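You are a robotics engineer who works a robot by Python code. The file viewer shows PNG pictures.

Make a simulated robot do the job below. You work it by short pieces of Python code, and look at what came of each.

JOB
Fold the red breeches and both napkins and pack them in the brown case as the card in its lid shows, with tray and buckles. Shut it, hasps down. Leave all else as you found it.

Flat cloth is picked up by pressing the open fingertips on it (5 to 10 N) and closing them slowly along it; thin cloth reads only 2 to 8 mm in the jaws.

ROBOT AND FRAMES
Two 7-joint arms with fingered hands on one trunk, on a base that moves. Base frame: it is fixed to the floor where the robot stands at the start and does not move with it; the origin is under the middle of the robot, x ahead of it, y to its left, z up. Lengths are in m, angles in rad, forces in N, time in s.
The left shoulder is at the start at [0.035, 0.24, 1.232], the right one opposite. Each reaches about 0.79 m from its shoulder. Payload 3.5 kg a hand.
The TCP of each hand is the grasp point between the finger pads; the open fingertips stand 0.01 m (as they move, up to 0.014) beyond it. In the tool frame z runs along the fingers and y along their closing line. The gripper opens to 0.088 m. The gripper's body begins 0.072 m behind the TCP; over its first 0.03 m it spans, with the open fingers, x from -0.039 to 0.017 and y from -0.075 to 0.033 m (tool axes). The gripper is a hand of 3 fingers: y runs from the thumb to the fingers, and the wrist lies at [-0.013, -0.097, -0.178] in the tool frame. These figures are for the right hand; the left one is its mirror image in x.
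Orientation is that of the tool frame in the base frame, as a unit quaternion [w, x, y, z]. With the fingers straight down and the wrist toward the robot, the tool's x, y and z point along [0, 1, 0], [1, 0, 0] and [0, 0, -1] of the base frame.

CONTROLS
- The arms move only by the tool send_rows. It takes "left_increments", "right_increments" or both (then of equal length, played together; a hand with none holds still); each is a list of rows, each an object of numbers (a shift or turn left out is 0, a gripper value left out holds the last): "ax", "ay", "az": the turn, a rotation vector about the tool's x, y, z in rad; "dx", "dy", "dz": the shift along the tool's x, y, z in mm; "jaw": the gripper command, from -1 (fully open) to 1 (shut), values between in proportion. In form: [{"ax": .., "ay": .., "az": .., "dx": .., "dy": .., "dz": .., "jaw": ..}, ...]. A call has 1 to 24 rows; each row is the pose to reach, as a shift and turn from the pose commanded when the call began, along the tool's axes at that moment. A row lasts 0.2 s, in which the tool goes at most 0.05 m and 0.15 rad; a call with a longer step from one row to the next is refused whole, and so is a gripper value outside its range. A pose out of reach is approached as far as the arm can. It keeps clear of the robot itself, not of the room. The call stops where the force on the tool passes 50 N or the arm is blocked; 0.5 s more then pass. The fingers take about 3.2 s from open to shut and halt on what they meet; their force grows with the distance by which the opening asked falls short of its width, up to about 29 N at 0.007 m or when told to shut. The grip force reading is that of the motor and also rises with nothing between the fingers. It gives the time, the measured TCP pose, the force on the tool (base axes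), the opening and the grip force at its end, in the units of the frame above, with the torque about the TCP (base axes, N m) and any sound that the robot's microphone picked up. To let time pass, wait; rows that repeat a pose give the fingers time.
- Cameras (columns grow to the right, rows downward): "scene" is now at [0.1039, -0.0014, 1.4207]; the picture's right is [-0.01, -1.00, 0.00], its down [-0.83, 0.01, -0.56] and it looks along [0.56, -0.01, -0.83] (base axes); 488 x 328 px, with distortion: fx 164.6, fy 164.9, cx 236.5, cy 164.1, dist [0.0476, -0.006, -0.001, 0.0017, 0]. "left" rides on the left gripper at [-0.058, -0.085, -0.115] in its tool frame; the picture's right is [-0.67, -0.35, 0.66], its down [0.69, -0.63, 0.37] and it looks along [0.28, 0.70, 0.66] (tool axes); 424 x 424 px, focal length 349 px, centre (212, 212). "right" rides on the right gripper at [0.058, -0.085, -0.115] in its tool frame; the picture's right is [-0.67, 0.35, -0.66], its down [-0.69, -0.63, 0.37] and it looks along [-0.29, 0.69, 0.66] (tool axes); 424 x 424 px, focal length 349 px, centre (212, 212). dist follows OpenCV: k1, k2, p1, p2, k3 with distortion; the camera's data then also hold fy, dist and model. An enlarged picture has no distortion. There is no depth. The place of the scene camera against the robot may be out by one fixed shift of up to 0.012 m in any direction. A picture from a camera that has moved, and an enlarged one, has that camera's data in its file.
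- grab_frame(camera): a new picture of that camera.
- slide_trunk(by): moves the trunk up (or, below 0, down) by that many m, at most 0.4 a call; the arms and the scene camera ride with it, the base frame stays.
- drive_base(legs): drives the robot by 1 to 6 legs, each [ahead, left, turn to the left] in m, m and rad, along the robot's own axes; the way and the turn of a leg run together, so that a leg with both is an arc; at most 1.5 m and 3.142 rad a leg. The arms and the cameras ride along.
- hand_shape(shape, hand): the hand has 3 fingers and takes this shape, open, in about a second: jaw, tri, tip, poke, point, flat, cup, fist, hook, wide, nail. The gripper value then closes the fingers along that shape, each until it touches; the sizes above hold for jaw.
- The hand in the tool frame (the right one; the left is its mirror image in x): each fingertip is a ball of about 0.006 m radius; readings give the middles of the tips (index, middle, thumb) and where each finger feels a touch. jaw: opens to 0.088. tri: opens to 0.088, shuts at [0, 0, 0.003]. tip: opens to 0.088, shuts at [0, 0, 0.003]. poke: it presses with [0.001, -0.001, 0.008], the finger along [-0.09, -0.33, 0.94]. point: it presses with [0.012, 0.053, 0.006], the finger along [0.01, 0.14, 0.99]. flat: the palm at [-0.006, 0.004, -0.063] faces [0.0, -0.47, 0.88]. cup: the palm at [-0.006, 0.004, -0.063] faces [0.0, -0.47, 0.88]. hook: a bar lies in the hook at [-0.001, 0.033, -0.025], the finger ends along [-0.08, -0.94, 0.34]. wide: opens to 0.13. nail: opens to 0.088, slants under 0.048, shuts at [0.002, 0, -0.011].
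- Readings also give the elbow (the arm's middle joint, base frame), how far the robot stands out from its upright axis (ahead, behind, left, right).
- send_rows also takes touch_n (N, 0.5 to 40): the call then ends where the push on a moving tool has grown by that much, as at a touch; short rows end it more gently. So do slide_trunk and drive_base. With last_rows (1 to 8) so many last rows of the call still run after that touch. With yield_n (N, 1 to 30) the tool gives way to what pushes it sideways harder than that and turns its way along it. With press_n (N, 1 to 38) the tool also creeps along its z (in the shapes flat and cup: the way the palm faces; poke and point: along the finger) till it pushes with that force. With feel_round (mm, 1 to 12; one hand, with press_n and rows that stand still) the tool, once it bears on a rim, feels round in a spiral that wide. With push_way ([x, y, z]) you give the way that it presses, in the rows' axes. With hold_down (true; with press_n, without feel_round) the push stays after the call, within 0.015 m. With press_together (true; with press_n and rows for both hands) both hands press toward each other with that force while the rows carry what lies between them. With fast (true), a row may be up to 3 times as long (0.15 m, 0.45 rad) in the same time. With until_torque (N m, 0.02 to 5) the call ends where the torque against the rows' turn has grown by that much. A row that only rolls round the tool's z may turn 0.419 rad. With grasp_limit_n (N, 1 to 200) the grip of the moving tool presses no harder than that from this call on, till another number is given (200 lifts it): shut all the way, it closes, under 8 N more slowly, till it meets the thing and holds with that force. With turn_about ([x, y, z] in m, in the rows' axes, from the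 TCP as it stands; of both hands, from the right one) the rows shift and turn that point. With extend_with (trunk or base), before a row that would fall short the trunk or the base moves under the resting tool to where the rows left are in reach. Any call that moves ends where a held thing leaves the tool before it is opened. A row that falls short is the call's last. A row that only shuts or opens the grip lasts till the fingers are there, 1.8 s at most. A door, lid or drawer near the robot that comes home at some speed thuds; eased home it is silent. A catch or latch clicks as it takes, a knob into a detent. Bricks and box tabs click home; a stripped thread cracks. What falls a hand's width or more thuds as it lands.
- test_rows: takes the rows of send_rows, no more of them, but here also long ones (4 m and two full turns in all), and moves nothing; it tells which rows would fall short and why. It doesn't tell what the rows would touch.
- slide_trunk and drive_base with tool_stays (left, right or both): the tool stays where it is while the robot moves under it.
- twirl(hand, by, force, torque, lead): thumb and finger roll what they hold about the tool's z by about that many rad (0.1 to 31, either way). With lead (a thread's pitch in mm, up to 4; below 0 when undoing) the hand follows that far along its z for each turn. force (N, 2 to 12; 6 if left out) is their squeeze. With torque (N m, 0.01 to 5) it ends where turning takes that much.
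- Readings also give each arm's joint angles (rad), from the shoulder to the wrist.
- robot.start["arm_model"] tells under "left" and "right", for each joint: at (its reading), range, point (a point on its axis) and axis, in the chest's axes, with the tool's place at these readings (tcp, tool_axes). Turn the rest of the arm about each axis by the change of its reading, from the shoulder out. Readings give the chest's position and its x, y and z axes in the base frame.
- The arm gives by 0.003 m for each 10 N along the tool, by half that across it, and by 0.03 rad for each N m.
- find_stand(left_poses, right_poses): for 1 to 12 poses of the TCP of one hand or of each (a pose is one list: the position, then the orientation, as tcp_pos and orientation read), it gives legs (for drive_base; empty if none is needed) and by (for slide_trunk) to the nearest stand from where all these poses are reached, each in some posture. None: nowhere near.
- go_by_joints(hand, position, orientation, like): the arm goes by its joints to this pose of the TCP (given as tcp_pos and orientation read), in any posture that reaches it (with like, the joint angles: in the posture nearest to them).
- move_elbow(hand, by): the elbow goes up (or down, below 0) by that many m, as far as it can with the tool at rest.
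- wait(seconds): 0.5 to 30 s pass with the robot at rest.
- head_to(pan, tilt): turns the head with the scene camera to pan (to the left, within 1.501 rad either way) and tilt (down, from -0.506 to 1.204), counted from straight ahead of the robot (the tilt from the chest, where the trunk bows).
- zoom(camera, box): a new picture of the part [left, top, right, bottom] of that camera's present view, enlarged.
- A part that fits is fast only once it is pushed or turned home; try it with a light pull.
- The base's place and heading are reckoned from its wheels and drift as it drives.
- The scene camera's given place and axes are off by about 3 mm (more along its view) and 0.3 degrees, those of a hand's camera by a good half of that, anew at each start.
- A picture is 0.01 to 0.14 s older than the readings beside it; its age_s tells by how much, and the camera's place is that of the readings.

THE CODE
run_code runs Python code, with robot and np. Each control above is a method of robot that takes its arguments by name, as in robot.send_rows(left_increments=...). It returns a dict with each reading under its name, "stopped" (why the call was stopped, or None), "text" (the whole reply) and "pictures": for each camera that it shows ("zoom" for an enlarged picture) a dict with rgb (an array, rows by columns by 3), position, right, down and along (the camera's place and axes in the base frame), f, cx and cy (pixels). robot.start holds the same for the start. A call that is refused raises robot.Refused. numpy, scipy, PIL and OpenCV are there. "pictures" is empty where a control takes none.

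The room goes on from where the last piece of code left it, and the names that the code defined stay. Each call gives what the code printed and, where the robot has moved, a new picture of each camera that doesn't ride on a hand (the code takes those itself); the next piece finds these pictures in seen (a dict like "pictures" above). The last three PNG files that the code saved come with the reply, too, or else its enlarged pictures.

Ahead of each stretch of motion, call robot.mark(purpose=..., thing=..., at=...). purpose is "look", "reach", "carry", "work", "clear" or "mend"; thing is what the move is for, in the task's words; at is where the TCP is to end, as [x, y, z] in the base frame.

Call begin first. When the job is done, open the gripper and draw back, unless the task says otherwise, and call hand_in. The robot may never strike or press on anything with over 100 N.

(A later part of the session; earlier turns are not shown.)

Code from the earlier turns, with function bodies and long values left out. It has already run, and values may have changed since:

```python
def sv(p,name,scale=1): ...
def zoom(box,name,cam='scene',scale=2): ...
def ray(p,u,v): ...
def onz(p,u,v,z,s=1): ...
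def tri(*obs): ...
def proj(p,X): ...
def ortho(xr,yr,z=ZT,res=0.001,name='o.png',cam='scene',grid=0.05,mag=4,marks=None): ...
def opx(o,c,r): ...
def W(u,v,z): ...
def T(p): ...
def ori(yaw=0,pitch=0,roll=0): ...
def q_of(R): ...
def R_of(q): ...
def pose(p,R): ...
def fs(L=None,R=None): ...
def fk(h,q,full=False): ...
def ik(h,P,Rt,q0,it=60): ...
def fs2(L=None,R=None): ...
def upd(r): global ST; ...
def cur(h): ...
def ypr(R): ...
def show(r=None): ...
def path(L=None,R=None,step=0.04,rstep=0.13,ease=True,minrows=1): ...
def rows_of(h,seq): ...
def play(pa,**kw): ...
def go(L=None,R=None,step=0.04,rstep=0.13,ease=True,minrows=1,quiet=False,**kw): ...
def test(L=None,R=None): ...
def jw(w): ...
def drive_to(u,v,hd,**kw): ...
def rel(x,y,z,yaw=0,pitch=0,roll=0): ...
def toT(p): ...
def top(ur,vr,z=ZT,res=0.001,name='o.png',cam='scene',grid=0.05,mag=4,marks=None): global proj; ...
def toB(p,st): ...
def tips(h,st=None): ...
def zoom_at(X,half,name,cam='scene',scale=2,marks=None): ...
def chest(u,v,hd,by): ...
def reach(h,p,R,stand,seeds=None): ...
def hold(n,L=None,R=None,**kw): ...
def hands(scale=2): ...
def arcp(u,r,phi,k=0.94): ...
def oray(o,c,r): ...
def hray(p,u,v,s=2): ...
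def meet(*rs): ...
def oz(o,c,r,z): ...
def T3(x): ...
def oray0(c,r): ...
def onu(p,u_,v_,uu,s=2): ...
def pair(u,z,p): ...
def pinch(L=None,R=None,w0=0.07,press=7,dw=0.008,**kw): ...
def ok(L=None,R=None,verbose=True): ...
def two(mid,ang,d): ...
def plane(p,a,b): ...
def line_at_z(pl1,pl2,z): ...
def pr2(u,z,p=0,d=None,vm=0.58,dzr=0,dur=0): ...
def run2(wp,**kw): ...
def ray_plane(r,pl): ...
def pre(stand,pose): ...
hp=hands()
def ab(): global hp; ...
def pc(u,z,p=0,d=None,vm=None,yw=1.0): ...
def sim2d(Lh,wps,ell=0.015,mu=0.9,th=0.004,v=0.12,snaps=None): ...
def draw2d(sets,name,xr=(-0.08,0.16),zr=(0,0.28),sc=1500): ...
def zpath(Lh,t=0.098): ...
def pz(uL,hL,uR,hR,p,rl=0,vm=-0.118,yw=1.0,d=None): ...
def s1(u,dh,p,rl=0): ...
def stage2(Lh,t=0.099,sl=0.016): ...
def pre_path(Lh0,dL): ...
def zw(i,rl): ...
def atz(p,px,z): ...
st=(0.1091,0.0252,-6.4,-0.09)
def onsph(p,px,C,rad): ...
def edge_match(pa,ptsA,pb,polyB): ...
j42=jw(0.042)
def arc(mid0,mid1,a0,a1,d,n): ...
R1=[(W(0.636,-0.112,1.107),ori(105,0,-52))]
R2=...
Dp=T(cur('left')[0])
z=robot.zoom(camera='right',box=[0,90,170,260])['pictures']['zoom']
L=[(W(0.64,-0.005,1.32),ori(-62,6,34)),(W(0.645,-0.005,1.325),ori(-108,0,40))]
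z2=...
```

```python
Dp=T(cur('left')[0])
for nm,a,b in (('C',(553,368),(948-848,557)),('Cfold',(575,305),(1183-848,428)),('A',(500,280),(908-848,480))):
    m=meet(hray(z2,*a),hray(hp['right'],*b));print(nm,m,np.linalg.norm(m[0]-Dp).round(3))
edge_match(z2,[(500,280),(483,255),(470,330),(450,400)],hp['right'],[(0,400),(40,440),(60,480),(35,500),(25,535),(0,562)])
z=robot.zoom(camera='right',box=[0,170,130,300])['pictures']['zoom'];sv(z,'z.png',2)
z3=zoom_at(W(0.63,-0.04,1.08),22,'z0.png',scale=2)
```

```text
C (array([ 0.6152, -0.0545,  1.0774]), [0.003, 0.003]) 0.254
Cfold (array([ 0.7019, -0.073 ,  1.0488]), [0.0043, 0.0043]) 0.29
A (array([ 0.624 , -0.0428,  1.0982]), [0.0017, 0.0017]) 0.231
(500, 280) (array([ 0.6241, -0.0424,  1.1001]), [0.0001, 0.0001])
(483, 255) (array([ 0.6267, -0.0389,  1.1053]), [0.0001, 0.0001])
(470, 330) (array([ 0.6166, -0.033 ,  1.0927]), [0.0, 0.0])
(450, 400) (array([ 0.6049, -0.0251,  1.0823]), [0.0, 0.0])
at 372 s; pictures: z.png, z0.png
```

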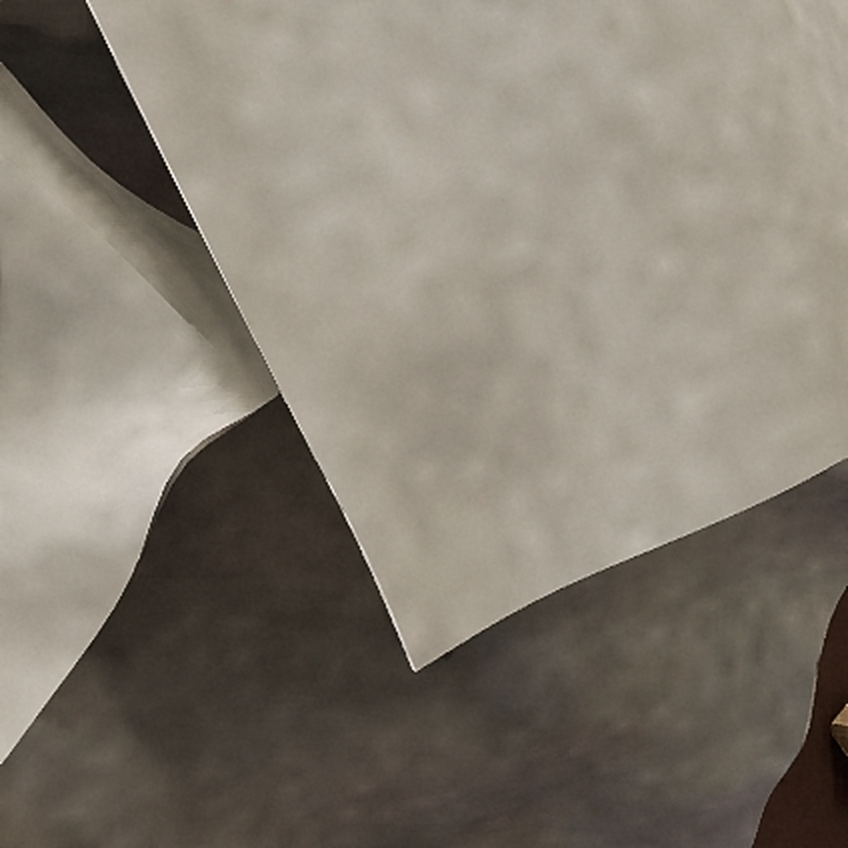

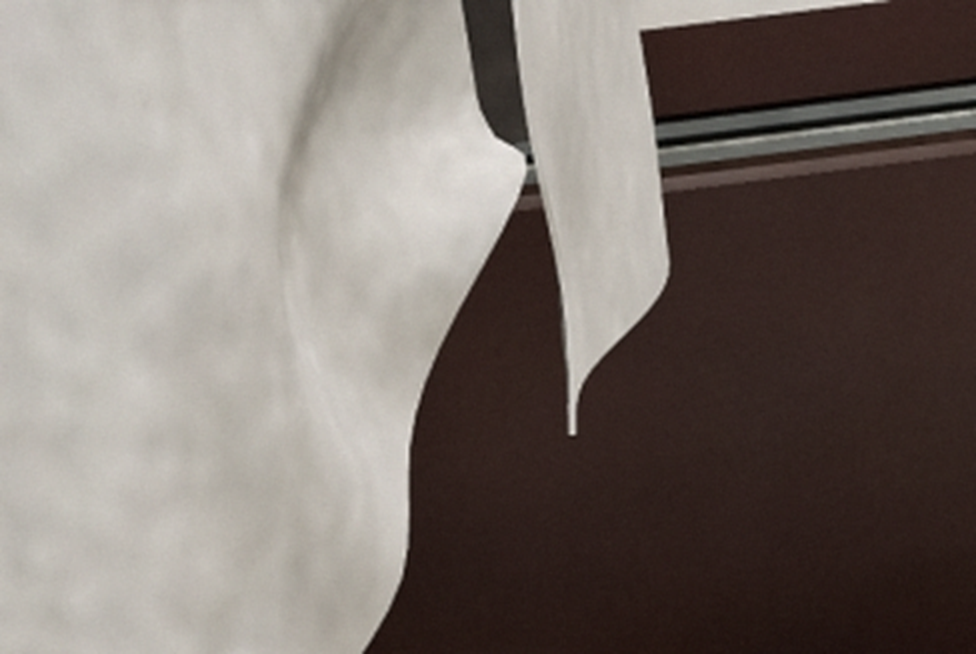

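```python
for v_ in (-0.06,-0.15):
  for u_ in (0.635,0.68):
    for yw in (-40,-60,-80,-100):
        print('R',u_,v_,yw,reach('right',W(u_,v_,1.092),ori(yw,0,65),st))
for (u_,z_,yw,p_,rl) in [(0.65,1.09,-100,0,30),(0.79,0.96,-100,-5,40),(0.66,0.89,-95,-20,20),(0.735,0.835,-90,-25,22),(0.735,0.835,-75,-25,15)]:
    print('L',u_,z_,reach('left',W(u_,0.0,z_),ori(yw,p_,rl),st))
```

```text
R 0.635 -0.06 -40 (np.float64(0.62), np.float64(0.326), 0.32, 0.101, array([ 0.35, -0.25,  0.92]), array([ 0.82,  0.18, -0.32,  2.2 ,  0.65, -1.89,  2.3 ]))
R 0.635 -0.06 -60 (np.float64(0.65), np.float64(0.341), 0.35, 0.061, array([ 0.35, -0.18,  0.91]), array([ 0.83, -0.06, -0.41,  2.14,  0.22, -2.11,  2.46]))
R 0.635 -0.06 -80 (np.float64(0.36), np.float64(0.386), 0.06, 0.061, array([ 0.37, -0.16,  0.94]), array([ 0.95, -0.09, -0.54,  1.95,  0.17, -2.49,  2.94]))
R 0.635 -0.06 -100 None
R 0.68 -0.06 -40 (0.7, np.float64(0.369), 0.48, 0.15, array([ 0.39, -0.33,  0.98]), array([ 1.01,  0.49, -0.52,  2.03,  0.72, -1.66,  2.52]))
R 0.68 -0.06 -60 (np.float64(0.66), np.float64(0.381), 0.36, 0.096, array([ 0.38, -0.23,  0.95]), array([ 0.97,  0.12, -0.45,  1.98,  0.37, -2.05,  2.64]))
R 0.68 -0.06 -80 (np.float64(0.42), np.float64(0.423), 0.12, 0.069, array([ 0.38, -0.16,  0.95]), array([ 1.02, -0.07, -0.48,  1.79,  0.12, -2.31,  2.88]))
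R 0.68 -0.06 -100 (np.float64(0.24), np.float64(0.484), 0.03, 0.036, array([ 0.36, -0.08,  0.97]), array([ 1.08, -0.37, -0.29,  1.48, -0.35, -2.32,  2.97]))
R 0.635 -0.15 -40 (np.float64(0.56), np.float64(0.312), 0.26, 0.177, array([ 0.33, -0.4 ,  0.97]), array([ 0.8 ,  0.7 , -0.3 ,  2.25,  0.89, -1.63,  2.43]))
R 0.635 -0.15 -60 (np.float64(0.55), np.float64(0.309), 0.25, 0.121, array([ 0.35, -0.29,  0.92]), array([ 0.81,  0.31, -0.31,  2.27,  0.59, -2.13,  2.6 ]))
R 0.635 -0.15 -80 (np.float64(0.4), np.float64(0.341), 0.1, 0.096, array([ 0.37, -0.24,  0.93]), array([ 0.89,  0.14, -0.43,  2.14,  0.37, -2.49,  2.9 ]))
R 0.635 -0.15 -100 (np.float64(0.41), np.float64(0.397), 0.11, 0.053, array([ 0.36, -0.15,  0.93]), array([ 0.91, -0.14, -0.36,  1.9 , -0.12, -2.49,  2.9 ]))
R 0.68 -0.15 -40 (0.7, np.float64(0.357), 0.44, 0.184, array([ 0.35, -0.4 ,  1.  ]), array([ 0.91,  0.76, -0.41,  2.08,  0.85, -1.45,  2.42]))
R 0.68 -0.15 -60 (0.7, np.float64(0.353), 0.42, 0.092, array([ 0.35, -0.24,  0.92]), array([ 0.82,  0.12, -0.17,  2.09,  0.37, -1.91,  2.28]))
R 0.68 -0.15 -80 (np.float64(0.63), np.float64(0.383), 0.33, 0.063, array([ 0.36, -0.18,  0.92]), array([ 0.87, -0.07, -0.24,  1.96, -0.04, -2.05,  2.47]))
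R 0.68 -0.15 -100 (np.float64(0.37), np.float64(0.437), 0.07, 0.066, array([ 0.38, -0.16,  0.95]), array([ 1.01, -0.1 , -0.32,  1.72, -0.09, -2.4 ,  2.94]))
L 0.65 1.09 (0.7, np.float64(0.437), 0.74, 0.177, array([0.47, 0.37, 1.24]), array([ 1.83,  1.03, -1.34,  1.77,  2.  , -0.91, -0.39]))
L 0.79 0.96 (0.7, np.float64(0.526), 0.92, 0.159, array([0.51, 0.3 , 1.18]), array([ 1.7 ,  0.74, -1.6 ,  1.24,  1.94, -0.53, -0.92]))
L 0.66 0.89 (0.7, np.float64(0.47), 0.81, 0.139, array([0.47, 0.27, 0.99]), array([ 1.1 ,  0.4 , -0.69,  1.55,  1.39, -1.83, -0.03]))
L 0.735 0.835 (0.7, np.float64(0.546), 0.76, 0.132, array([0.49, 0.23, 1.03]), array([ 1.28,  0.35, -0.95,  1.07,  1.3 , -1.43, -0.19]))
L 0.735 0.835 (0.7, np.float64(0.569), 0.69, 0.123, array([0.49, 0.21, 1.05]), array([ 1.36,  0.28, -0.97,  0.87,  1.39, -1.49,  0.01]))
at 372 s; pictures: none, as the robot has not moved
```

```python
L=[(W(0.64,-0.045,1.328),ori(-48,4,35))]
R=[(W(0.615,-0.165,1.105),ori(-40,0,68),j42)]
robot.mark(purpose='reach',thing='white napkin',at=[float(x) for x in W(0.68,-0.09,1.09)])
if ok(L,R):
    r=go(L,R,step=0.02,rstep=0.10)
    z2=zoom_at(W(0.66,-0.09,1.08),36,'z0.png',scale=2);ab()
```

```text
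t 375.1 stopped: None
  left T [ 0.6403 -0.0441  1.3279] ypr [-47.8   4.   35. ] F [0.3, -1.9, -0.2] w 0.0 g 29.5 elb [0.45 0.23 1.34] q [ 2.26  0.62 -1.07  1.29  1.9  -1.95  0.83]
  right T [ 0.6144 -0.1645  1.1046] ypr [-40.1  -0.3  68. ] F [4.7, 1.1, -1.0] w 0.041 g 0.0 elb [ 0.3  -0.39  1.37] q [ 2.56  1.15 -2.57  2.35  2.85  0.99  0.35]
  base [0.1091 0.0252] -6.4 chest [0.1237 0.0222 1.141 ] bow 0.152 trunk [-0.218, 0.237] out [0.57, 0.26, 0.31, 0.46]
  > left joints allow a turn about the tool's z of: [1.047, -1.571]
  > right joints allow a turn about the tool's z of: [0.0, -5.061]
at 376 s; pictures: scene, z0.png, ab.png
```

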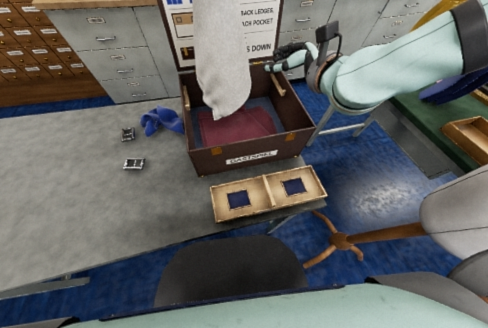

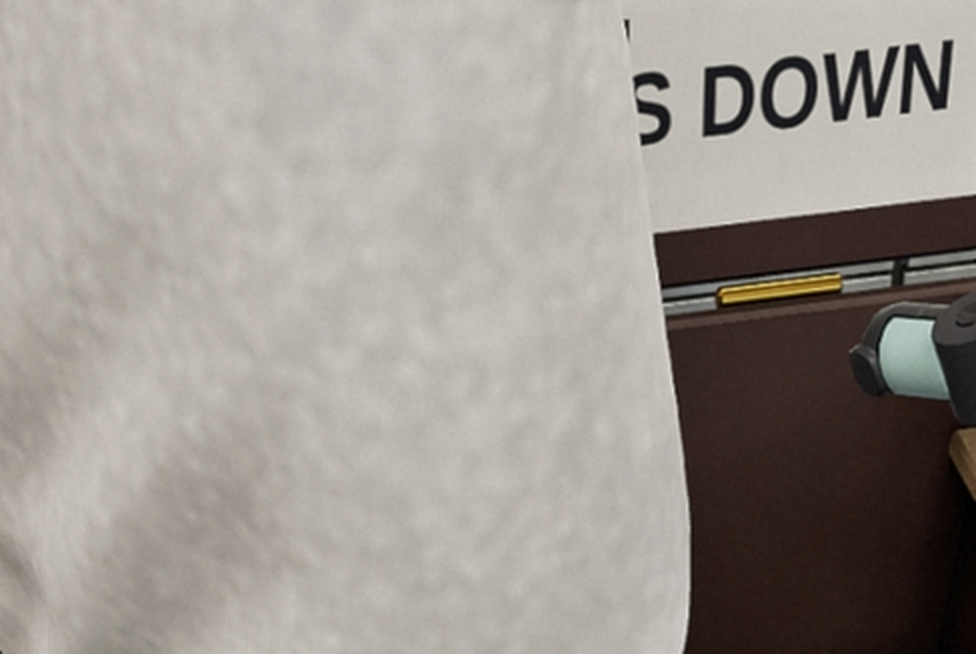

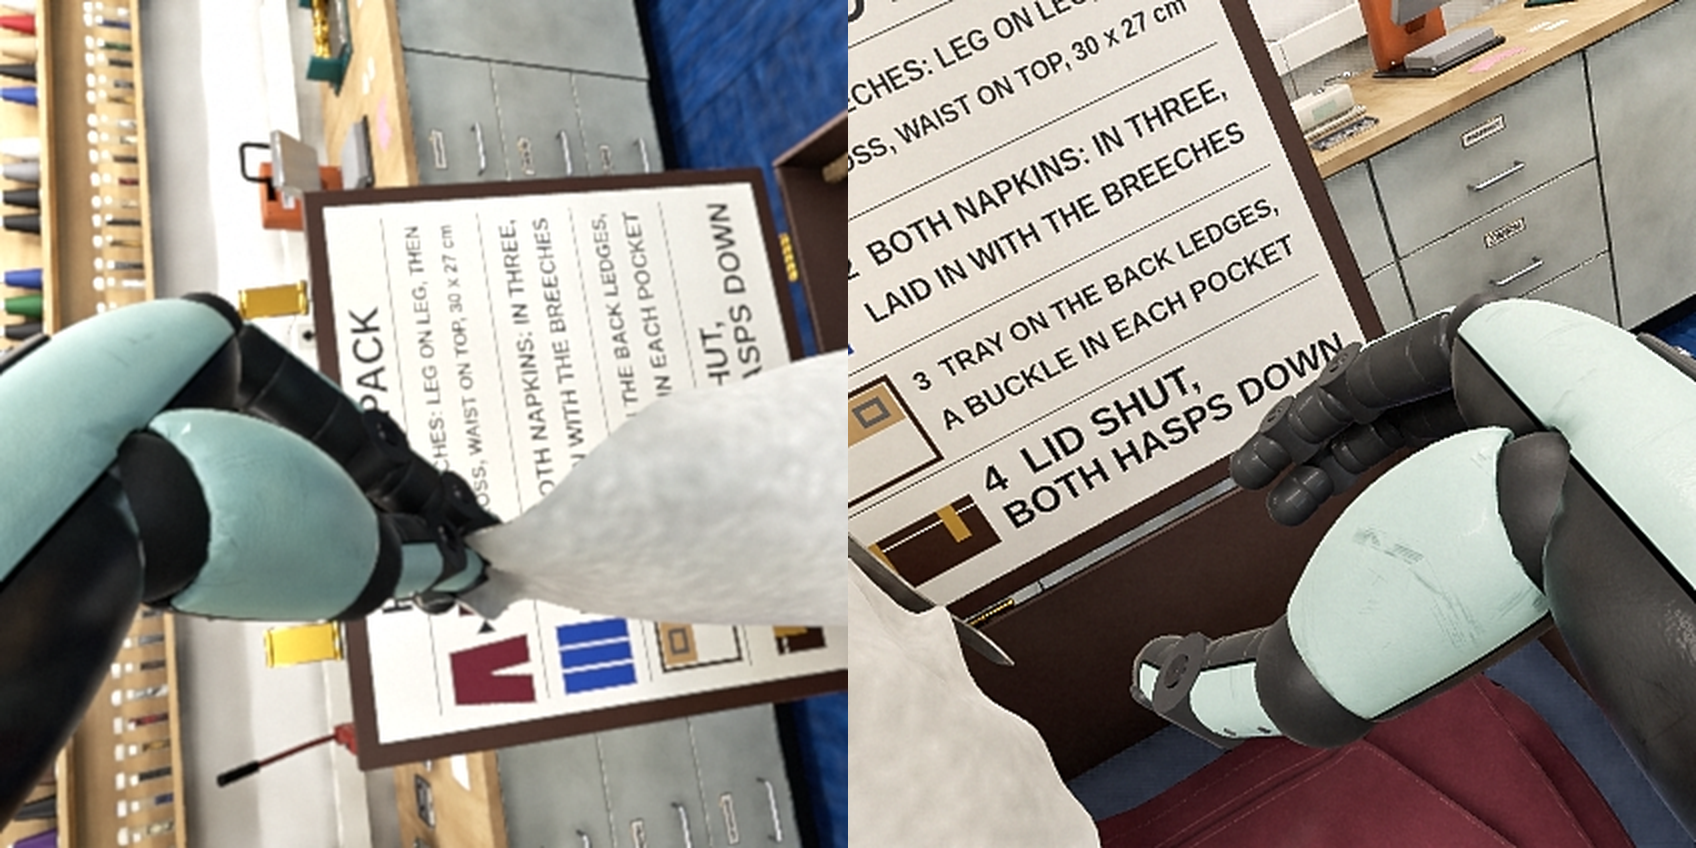

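```python
Dp=T(cur('left')[0])
o_,d_=hray(hp['right'],1012-848,663);print(o_,d_)
for zz in (1.085,1.08,1.075,1.07): 
    P=o_+d_*(zz-o_[2])/d_[2];print(P.round(3),np.linalg.norm(P-Dp).round(3),np.linalg.norm((P-Dp)[:2]).round(3))
z=robot.zoom(camera='right',box=[0,260,130,390])['pictures']['zoom'];sv(z,'z.png',2)
```

```text
[ 0.4947922  -0.17524857  1.2019    ] [ 0.72855167  0.38617255 -0.56575898]
[ 0.645 -0.095  1.085] 0.248 0.052
[ 0.652 -0.092  1.08 ] 0.253 0.049
[ 0.658 -0.089  1.075] 0.257 0.048
[ 0.665 -0.085  1.07 ] 0.262 0.048
at 379 s; pictures: z.png
```

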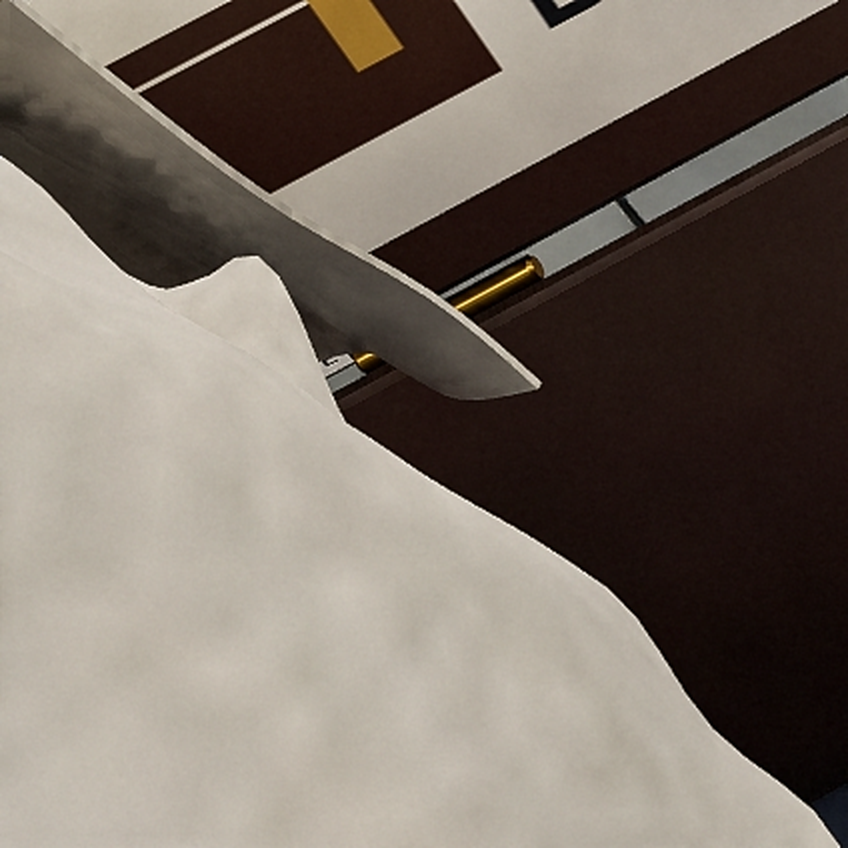

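```python
Rpre=(W(0.652,-0.112,1.093),ori(-30,0,74),j42);Rin=(W(0.679,-0.0905,1.091),ori(-30,0,74),j42)
print(ok(None,[Rpre,Rin,(W(0.66,-0.17,1.12),ori(-15,0,50)),(W(0.65,-0.24,1.17),ori(-5,0,20)),(W(0.645,-0.245,1.15),ori(0,-3,0)),(W(0.80,-0.245,0.96),ori(0,14,-6)),(W(0.72,-0.245,0.84),ori(0,-25,-12))]))
if ok(None,[Rpre]):
    h0=hp['right']
    r=go(None,[Rpre],step=0.02,rstep=0.10)
    z2=zoom_at(W(0.66,-0.09,1.08),36,'z0.png',scale=2);ab()
```

```text
True
t 382.3 stopped: None
  left T [ 0.6406 -0.0442  1.3286] ypr [-47.8   4.2  35. ] F [0.0, -2.2, 0.2] w 0.0 g 29.1 elb [0.45 0.23 1.34] q [ 2.26  0.62 -1.07  1.29  1.9  -1.95  0.83]
  right T [ 0.6523 -0.1118  1.094 ] ypr [-29.3   0.9  74.3] F [4.0, 1.2, 0.1] w 0.041 g 0.0 elb [ 0.35 -0.38  1.33] q [ 2.31  1.06 -2.36  2.17  2.63  0.93  0.5 ]
  base [0.1091 0.0252] -6.4 chest [0.124  0.0222 1.141 ] bow 0.152 trunk [-0.218, 0.237] out [0.6, 0.26, 0.31, 0.45]
  > right joints allow a turn about the tool's z of: [0.349, -5.236]
at 383 s; pictures: scene, z0.png, ab.png
```

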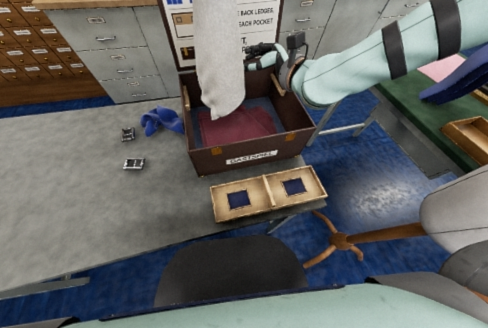

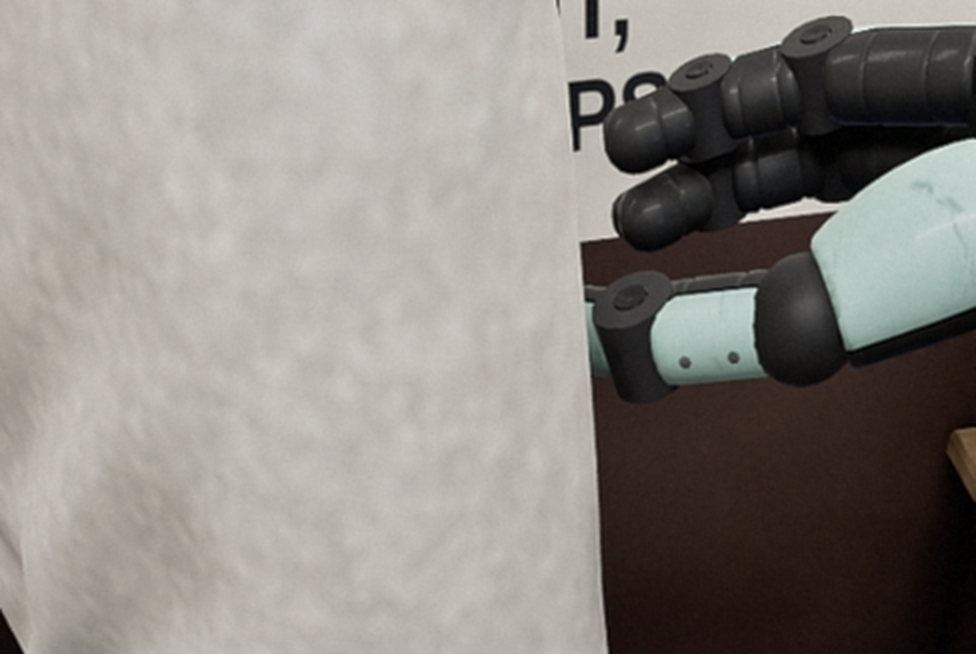

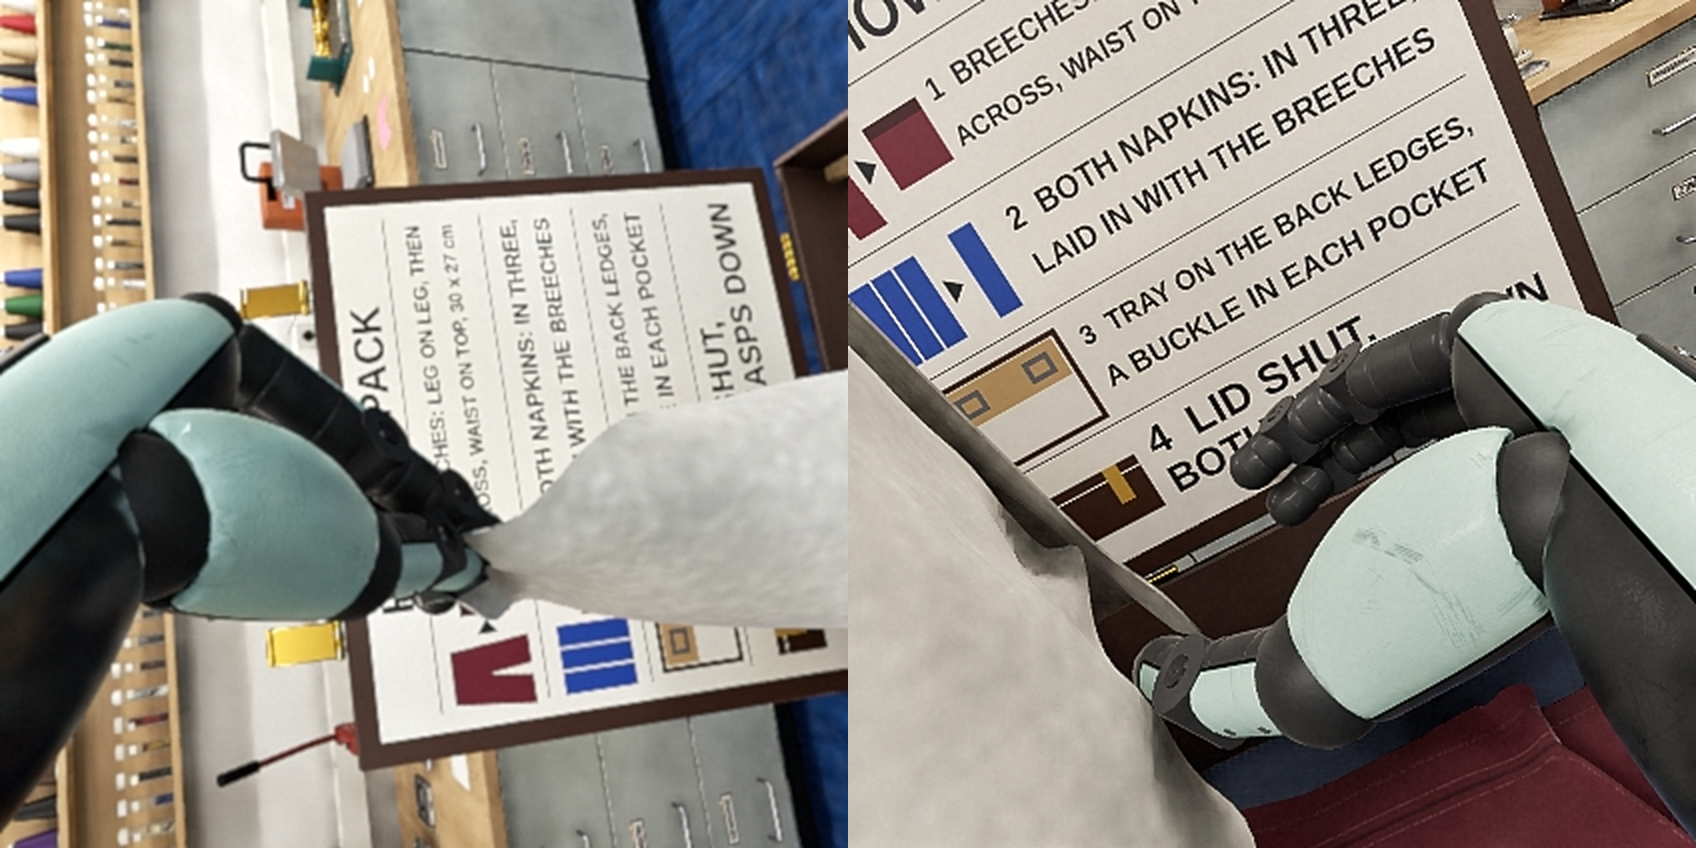

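```python
ab()
Dp=T(cur('left')[0])
for px in ((1203-848,638),(1160-848,592),(1100-848,540),(1080-848,548)):
    o_,d_=hray(hp['right'],*px);print(px,d_.round(2),[(o_+d_*(zz-o_[2])/d_[2]).round(3).tolist() for zz in (1.10,1.09,1.08,1.07)])
print(meet(hray(h0,1012-848,663),hray(hp['right'],1203-848,638)))
print('Abulge',meet(hray(h0,77,600),hray(hp['right'],1072-848,547)))
print([T(t).round(3) for t in tips('right')])
z=robot.zoom(camera='right',box=[60,230,200,370])['pictures']['zoom'];sv(z,'z.png',2)
```

```text
(355, 638) [ 0.72  0.34 -0.61] [[0.626, -0.105, 1.1], [0.638, -0.1, 1.09], [0.65, -0.094, 1.08], [0.662, -0.088, 1.07]]
(312, 592) [ 0.76  0.37 -0.54] [[0.645, -0.095, 1.1], [0.659, -0.089, 1.09], [0.673, -0.082, 1.08], [0.688, -0.075, 1.07]]
(252, 540) [ 0.8   0.41 -0.44] [[0.676, -0.077, 1.1], [0.694, -0.067, 1.09], [0.713, -0.058, 1.08], [0.731, -0.049, 1.07]]
(232, 548) [ 0.79  0.43 -0.43] [[0.677, -0.071, 1.1], [0.696, -0.061, 1.09], [0.714, -0.051, 1.08], [0.732, -0.041, 1.07]]
(array([ 0.6299, -0.1036,  1.0969]), [0.0001, 0.0001])
Abulge (array([ 0.5334, -0.1515,  1.1791]), [0.0018, 0.0018])
[array([ 0.677, -0.122,  1.098]), array([ 0.676, -0.125,  1.084]), array([ 0.63 , -0.097,  1.093])]
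at 383 s; pictures: ab.png, z.png
```

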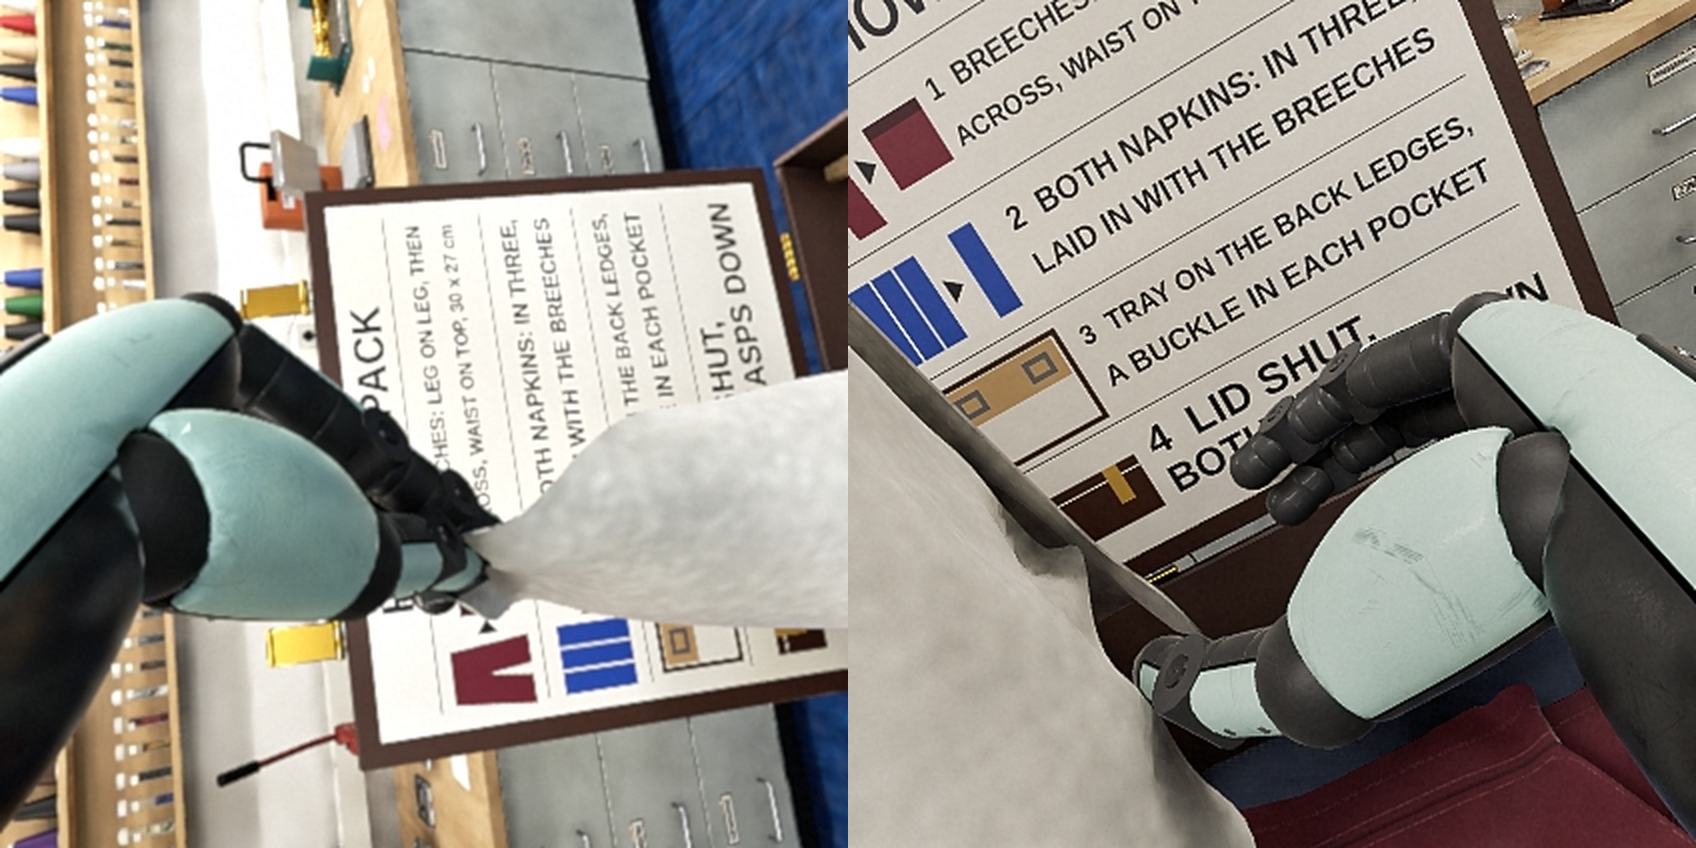

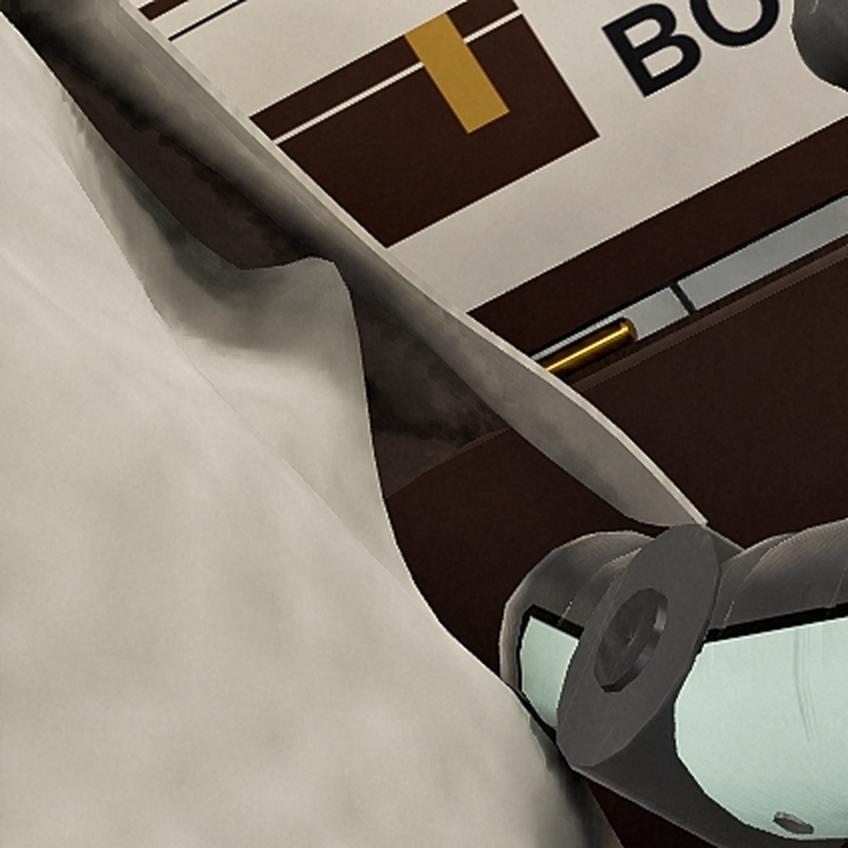

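```python
def at_thumb(p,Rq,w=0.042):
    return W(*p)-Rq.apply([0,-(w/2+0.0065),0.002])
Rq=ori(-22,0,76)
R=[(at_thumb((0.645,-0.086,1.090),ori(-26,0,75)),ori(-26,0,75),j42),(at_thumb((0.660,-0.076,1.089),Rq),Rq,j42)]
if ok(None,R):
    r=go(None,R,step=0.008,rstep=0.06)
    ab();print([T(t).round(3) for t in tips('right')])
    z=robot.zoom(camera='right',box=[90,210,250,370])['pictures']['zoom'];sv(z,'z.png',2)
```

```text
t 384.6 stopped: None
  left T [ 0.6407 -0.0442  1.3285] ypr [-47.8   4.2  35. ] F [0.0, -2.1, -0.1] w 0.0 g 28.8 elb [0.45 0.23 1.34] q [ 2.26  0.62 -1.07  1.29  1.9  -1.95  0.83]
  right T [ 0.6851 -0.0881  1.0879] ypr [-22.3  -0.4  75.6] F [4.9, 1.0, 1.2] w 0.041 g 0.1 elb [ 0.37 -0.38  1.3 ] q [ 2.15  1.03 -2.22  1.96  2.48  0.71  0.68]
  base [0.1091 0.0252] -6.4 chest [0.1242 0.0222 1.141 ] bow 0.152 trunk [-0.218, 0.237] out [0.64, 0.26, 0.31, 0.45]
  > right joints allow a turn about the tool's z of: [1.92, -5.585]
[array([ 0.711, -0.094,  1.092]), array([ 0.71 , -0.098,  1.078]), array([ 0.66 , -0.076,  1.087])]
at 386 s; pictures: scene, ab.png, z.png
```

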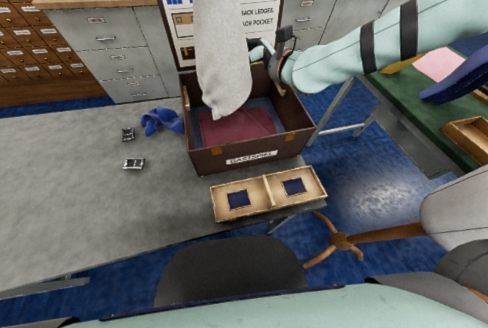

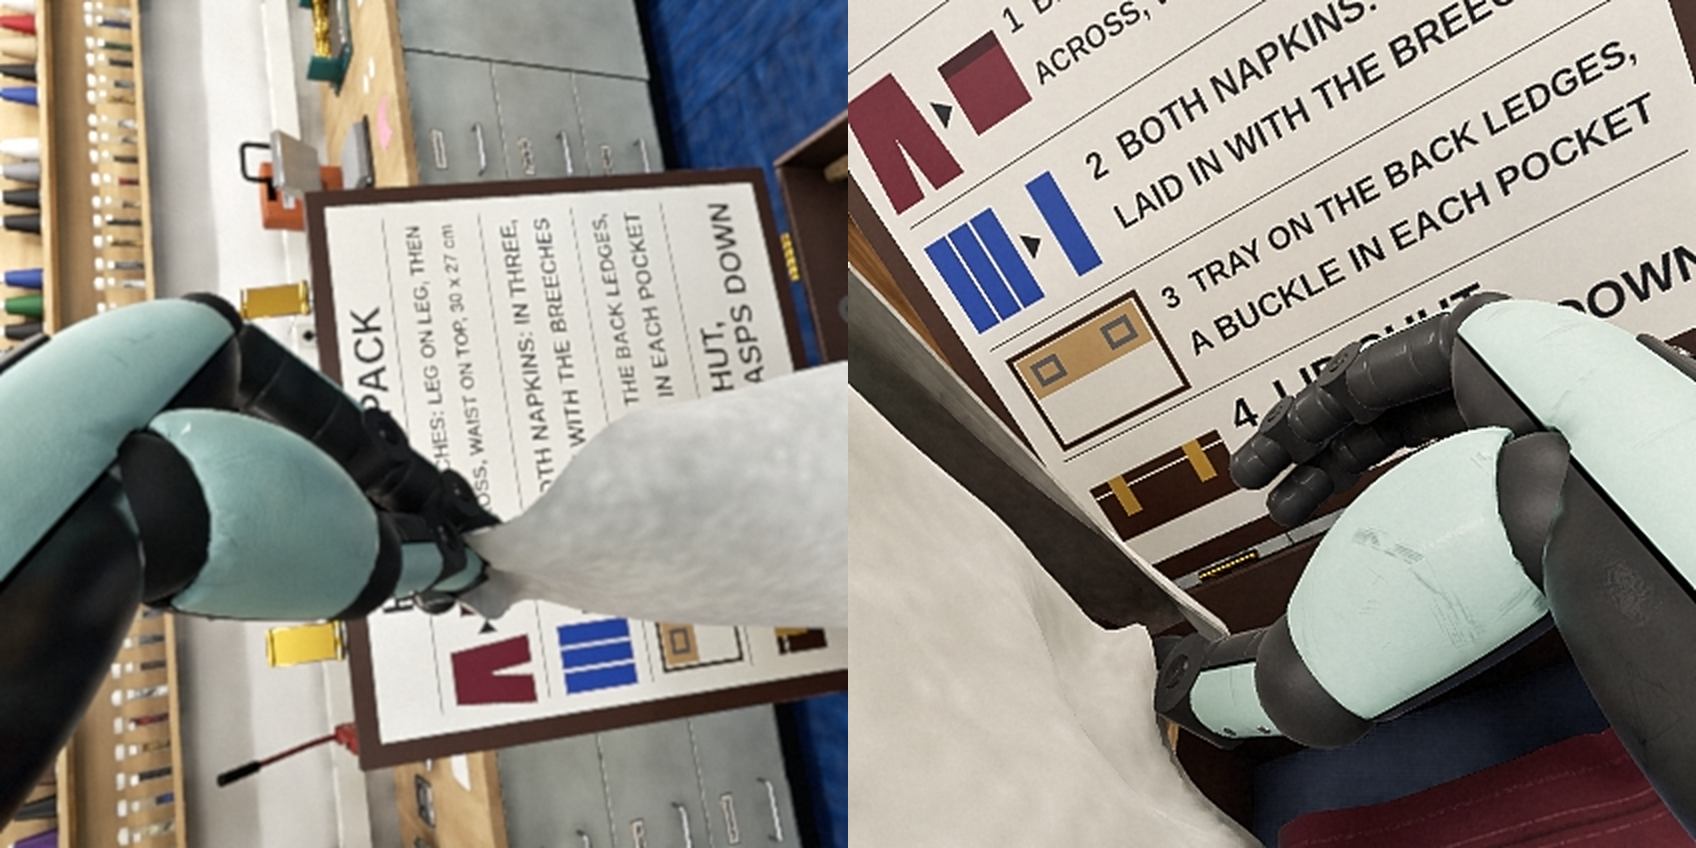

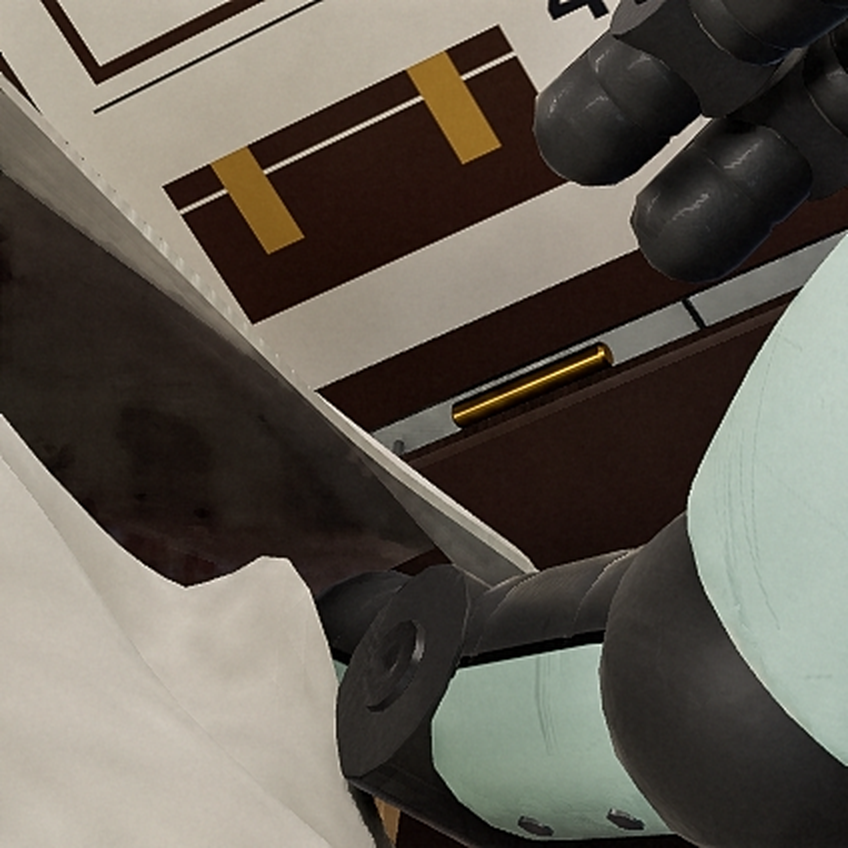

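```python
pc_=hp['right']
for P in [(0.652,-0.092,1.08),(0.650,-0.088,1.10),(0.649,-0.085,1.12),(0.67,-0.085,1.08),(0.68,-0.08,1.08),(0.685,-0.088,1.088)]:
    print(P,(proj(pc_,W(*P))[0]*2+[848,0]).round())
for px in ((1228,632),(1175,583),(1050,470),(900,305)):
    o_,d_=hray(pc_,px[0]-848,px[1]);print(px,[(o_+d_*(zz-o_[2])/d_[2]).round(3).tolist() for zz in (1.13,1.11,1.09,1.08)])
print(o_)
```

```text
(0.652, -0.092, 1.08) [1272.  704.]
(0.65, -0.088, 1.1) [1192.  652.]
(0.649, -0.085, 1.12) [1105.  584.]
(0.67, -0.085, 1.08) [1244.  639.]
(0.68, -0.08, 1.08) [1227.  611.]
(0.685, -0.088, 1.088) [1241.  558.]
(1228, 632) [[0.618, -0.116, 1.13], [0.64, -0.102, 1.11], [0.663, -0.088, 1.09], [0.674, -0.081, 1.08]]
(1175, 583) [[0.629, -0.108, 1.13], [0.656, -0.09, 1.11], [0.683, -0.072, 1.09], [0.697, -0.063, 1.08]]
(1050, 470) [[0.676, -0.072, 1.13], [0.725, -0.038, 1.11], [0.774, -0.003, 1.09], [0.798, 0.014, 1.08]]
(900, 305) [[1.369, 0.422, 1.13], [1.739, 0.686, 1.11], [2.109, 0.949, 1.09], [2.294, 1.08, 1.08]]
[ 0.57012549 -0.14629783  1.1732    ]
at 386 s; pictures: none, as the robot has not moved
```

```python
h1=hp['right']
p,Rq=cur('right')[:2]
R=[(p+Rq.apply([0.002,-0.004,0.014]),Rq,jw(0.036))]
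r=go(None,R,step=0.006)
ab();print([T(t).round(3) for t in tips('right')])
z=robot.zoom(camera='right',box=[90,210,250,370])['pictures']['zoom'];sv(z,'z.png',2)
```

```text
t 388.2 stopped: None
  left T [ 0.6406 -0.044   1.3285] ypr [-47.8   4.2  35. ] F [0.0, -2.1, 0.1] w 0.0 g 29.6 elb [0.45 0.23 1.34] q [ 2.26  0.62 -1.07  1.29  1.9  -1.95  0.83]
  right T [ 0.6865 -0.0739  1.0872] ypr [-22.5  -0.5  75.7] F [3.7, -0.2, 0.8] w 0.0362 g 0.2 elb [ 0.38 -0.37  1.3 ] q [ 2.16  0.98 -2.22  1.96  2.52  0.74  0.66]
  base [0.1091 0.0252] -6.4 chest [0.1241 0.0224 1.141 ] bow 0.152 trunk [-0.218, 0.237] out [0.63, 0.26, 0.31, 0.43]
  > right joints allow a turn about the tool's z of: [1.92, -5.585]
[array([ 0.71 , -0.079,  1.091]), array([ 0.708, -0.083,  1.077]), array([ 0.664, -0.063,  1.087])]
at 390 s; pictures: scene, ab.png, z.png
```

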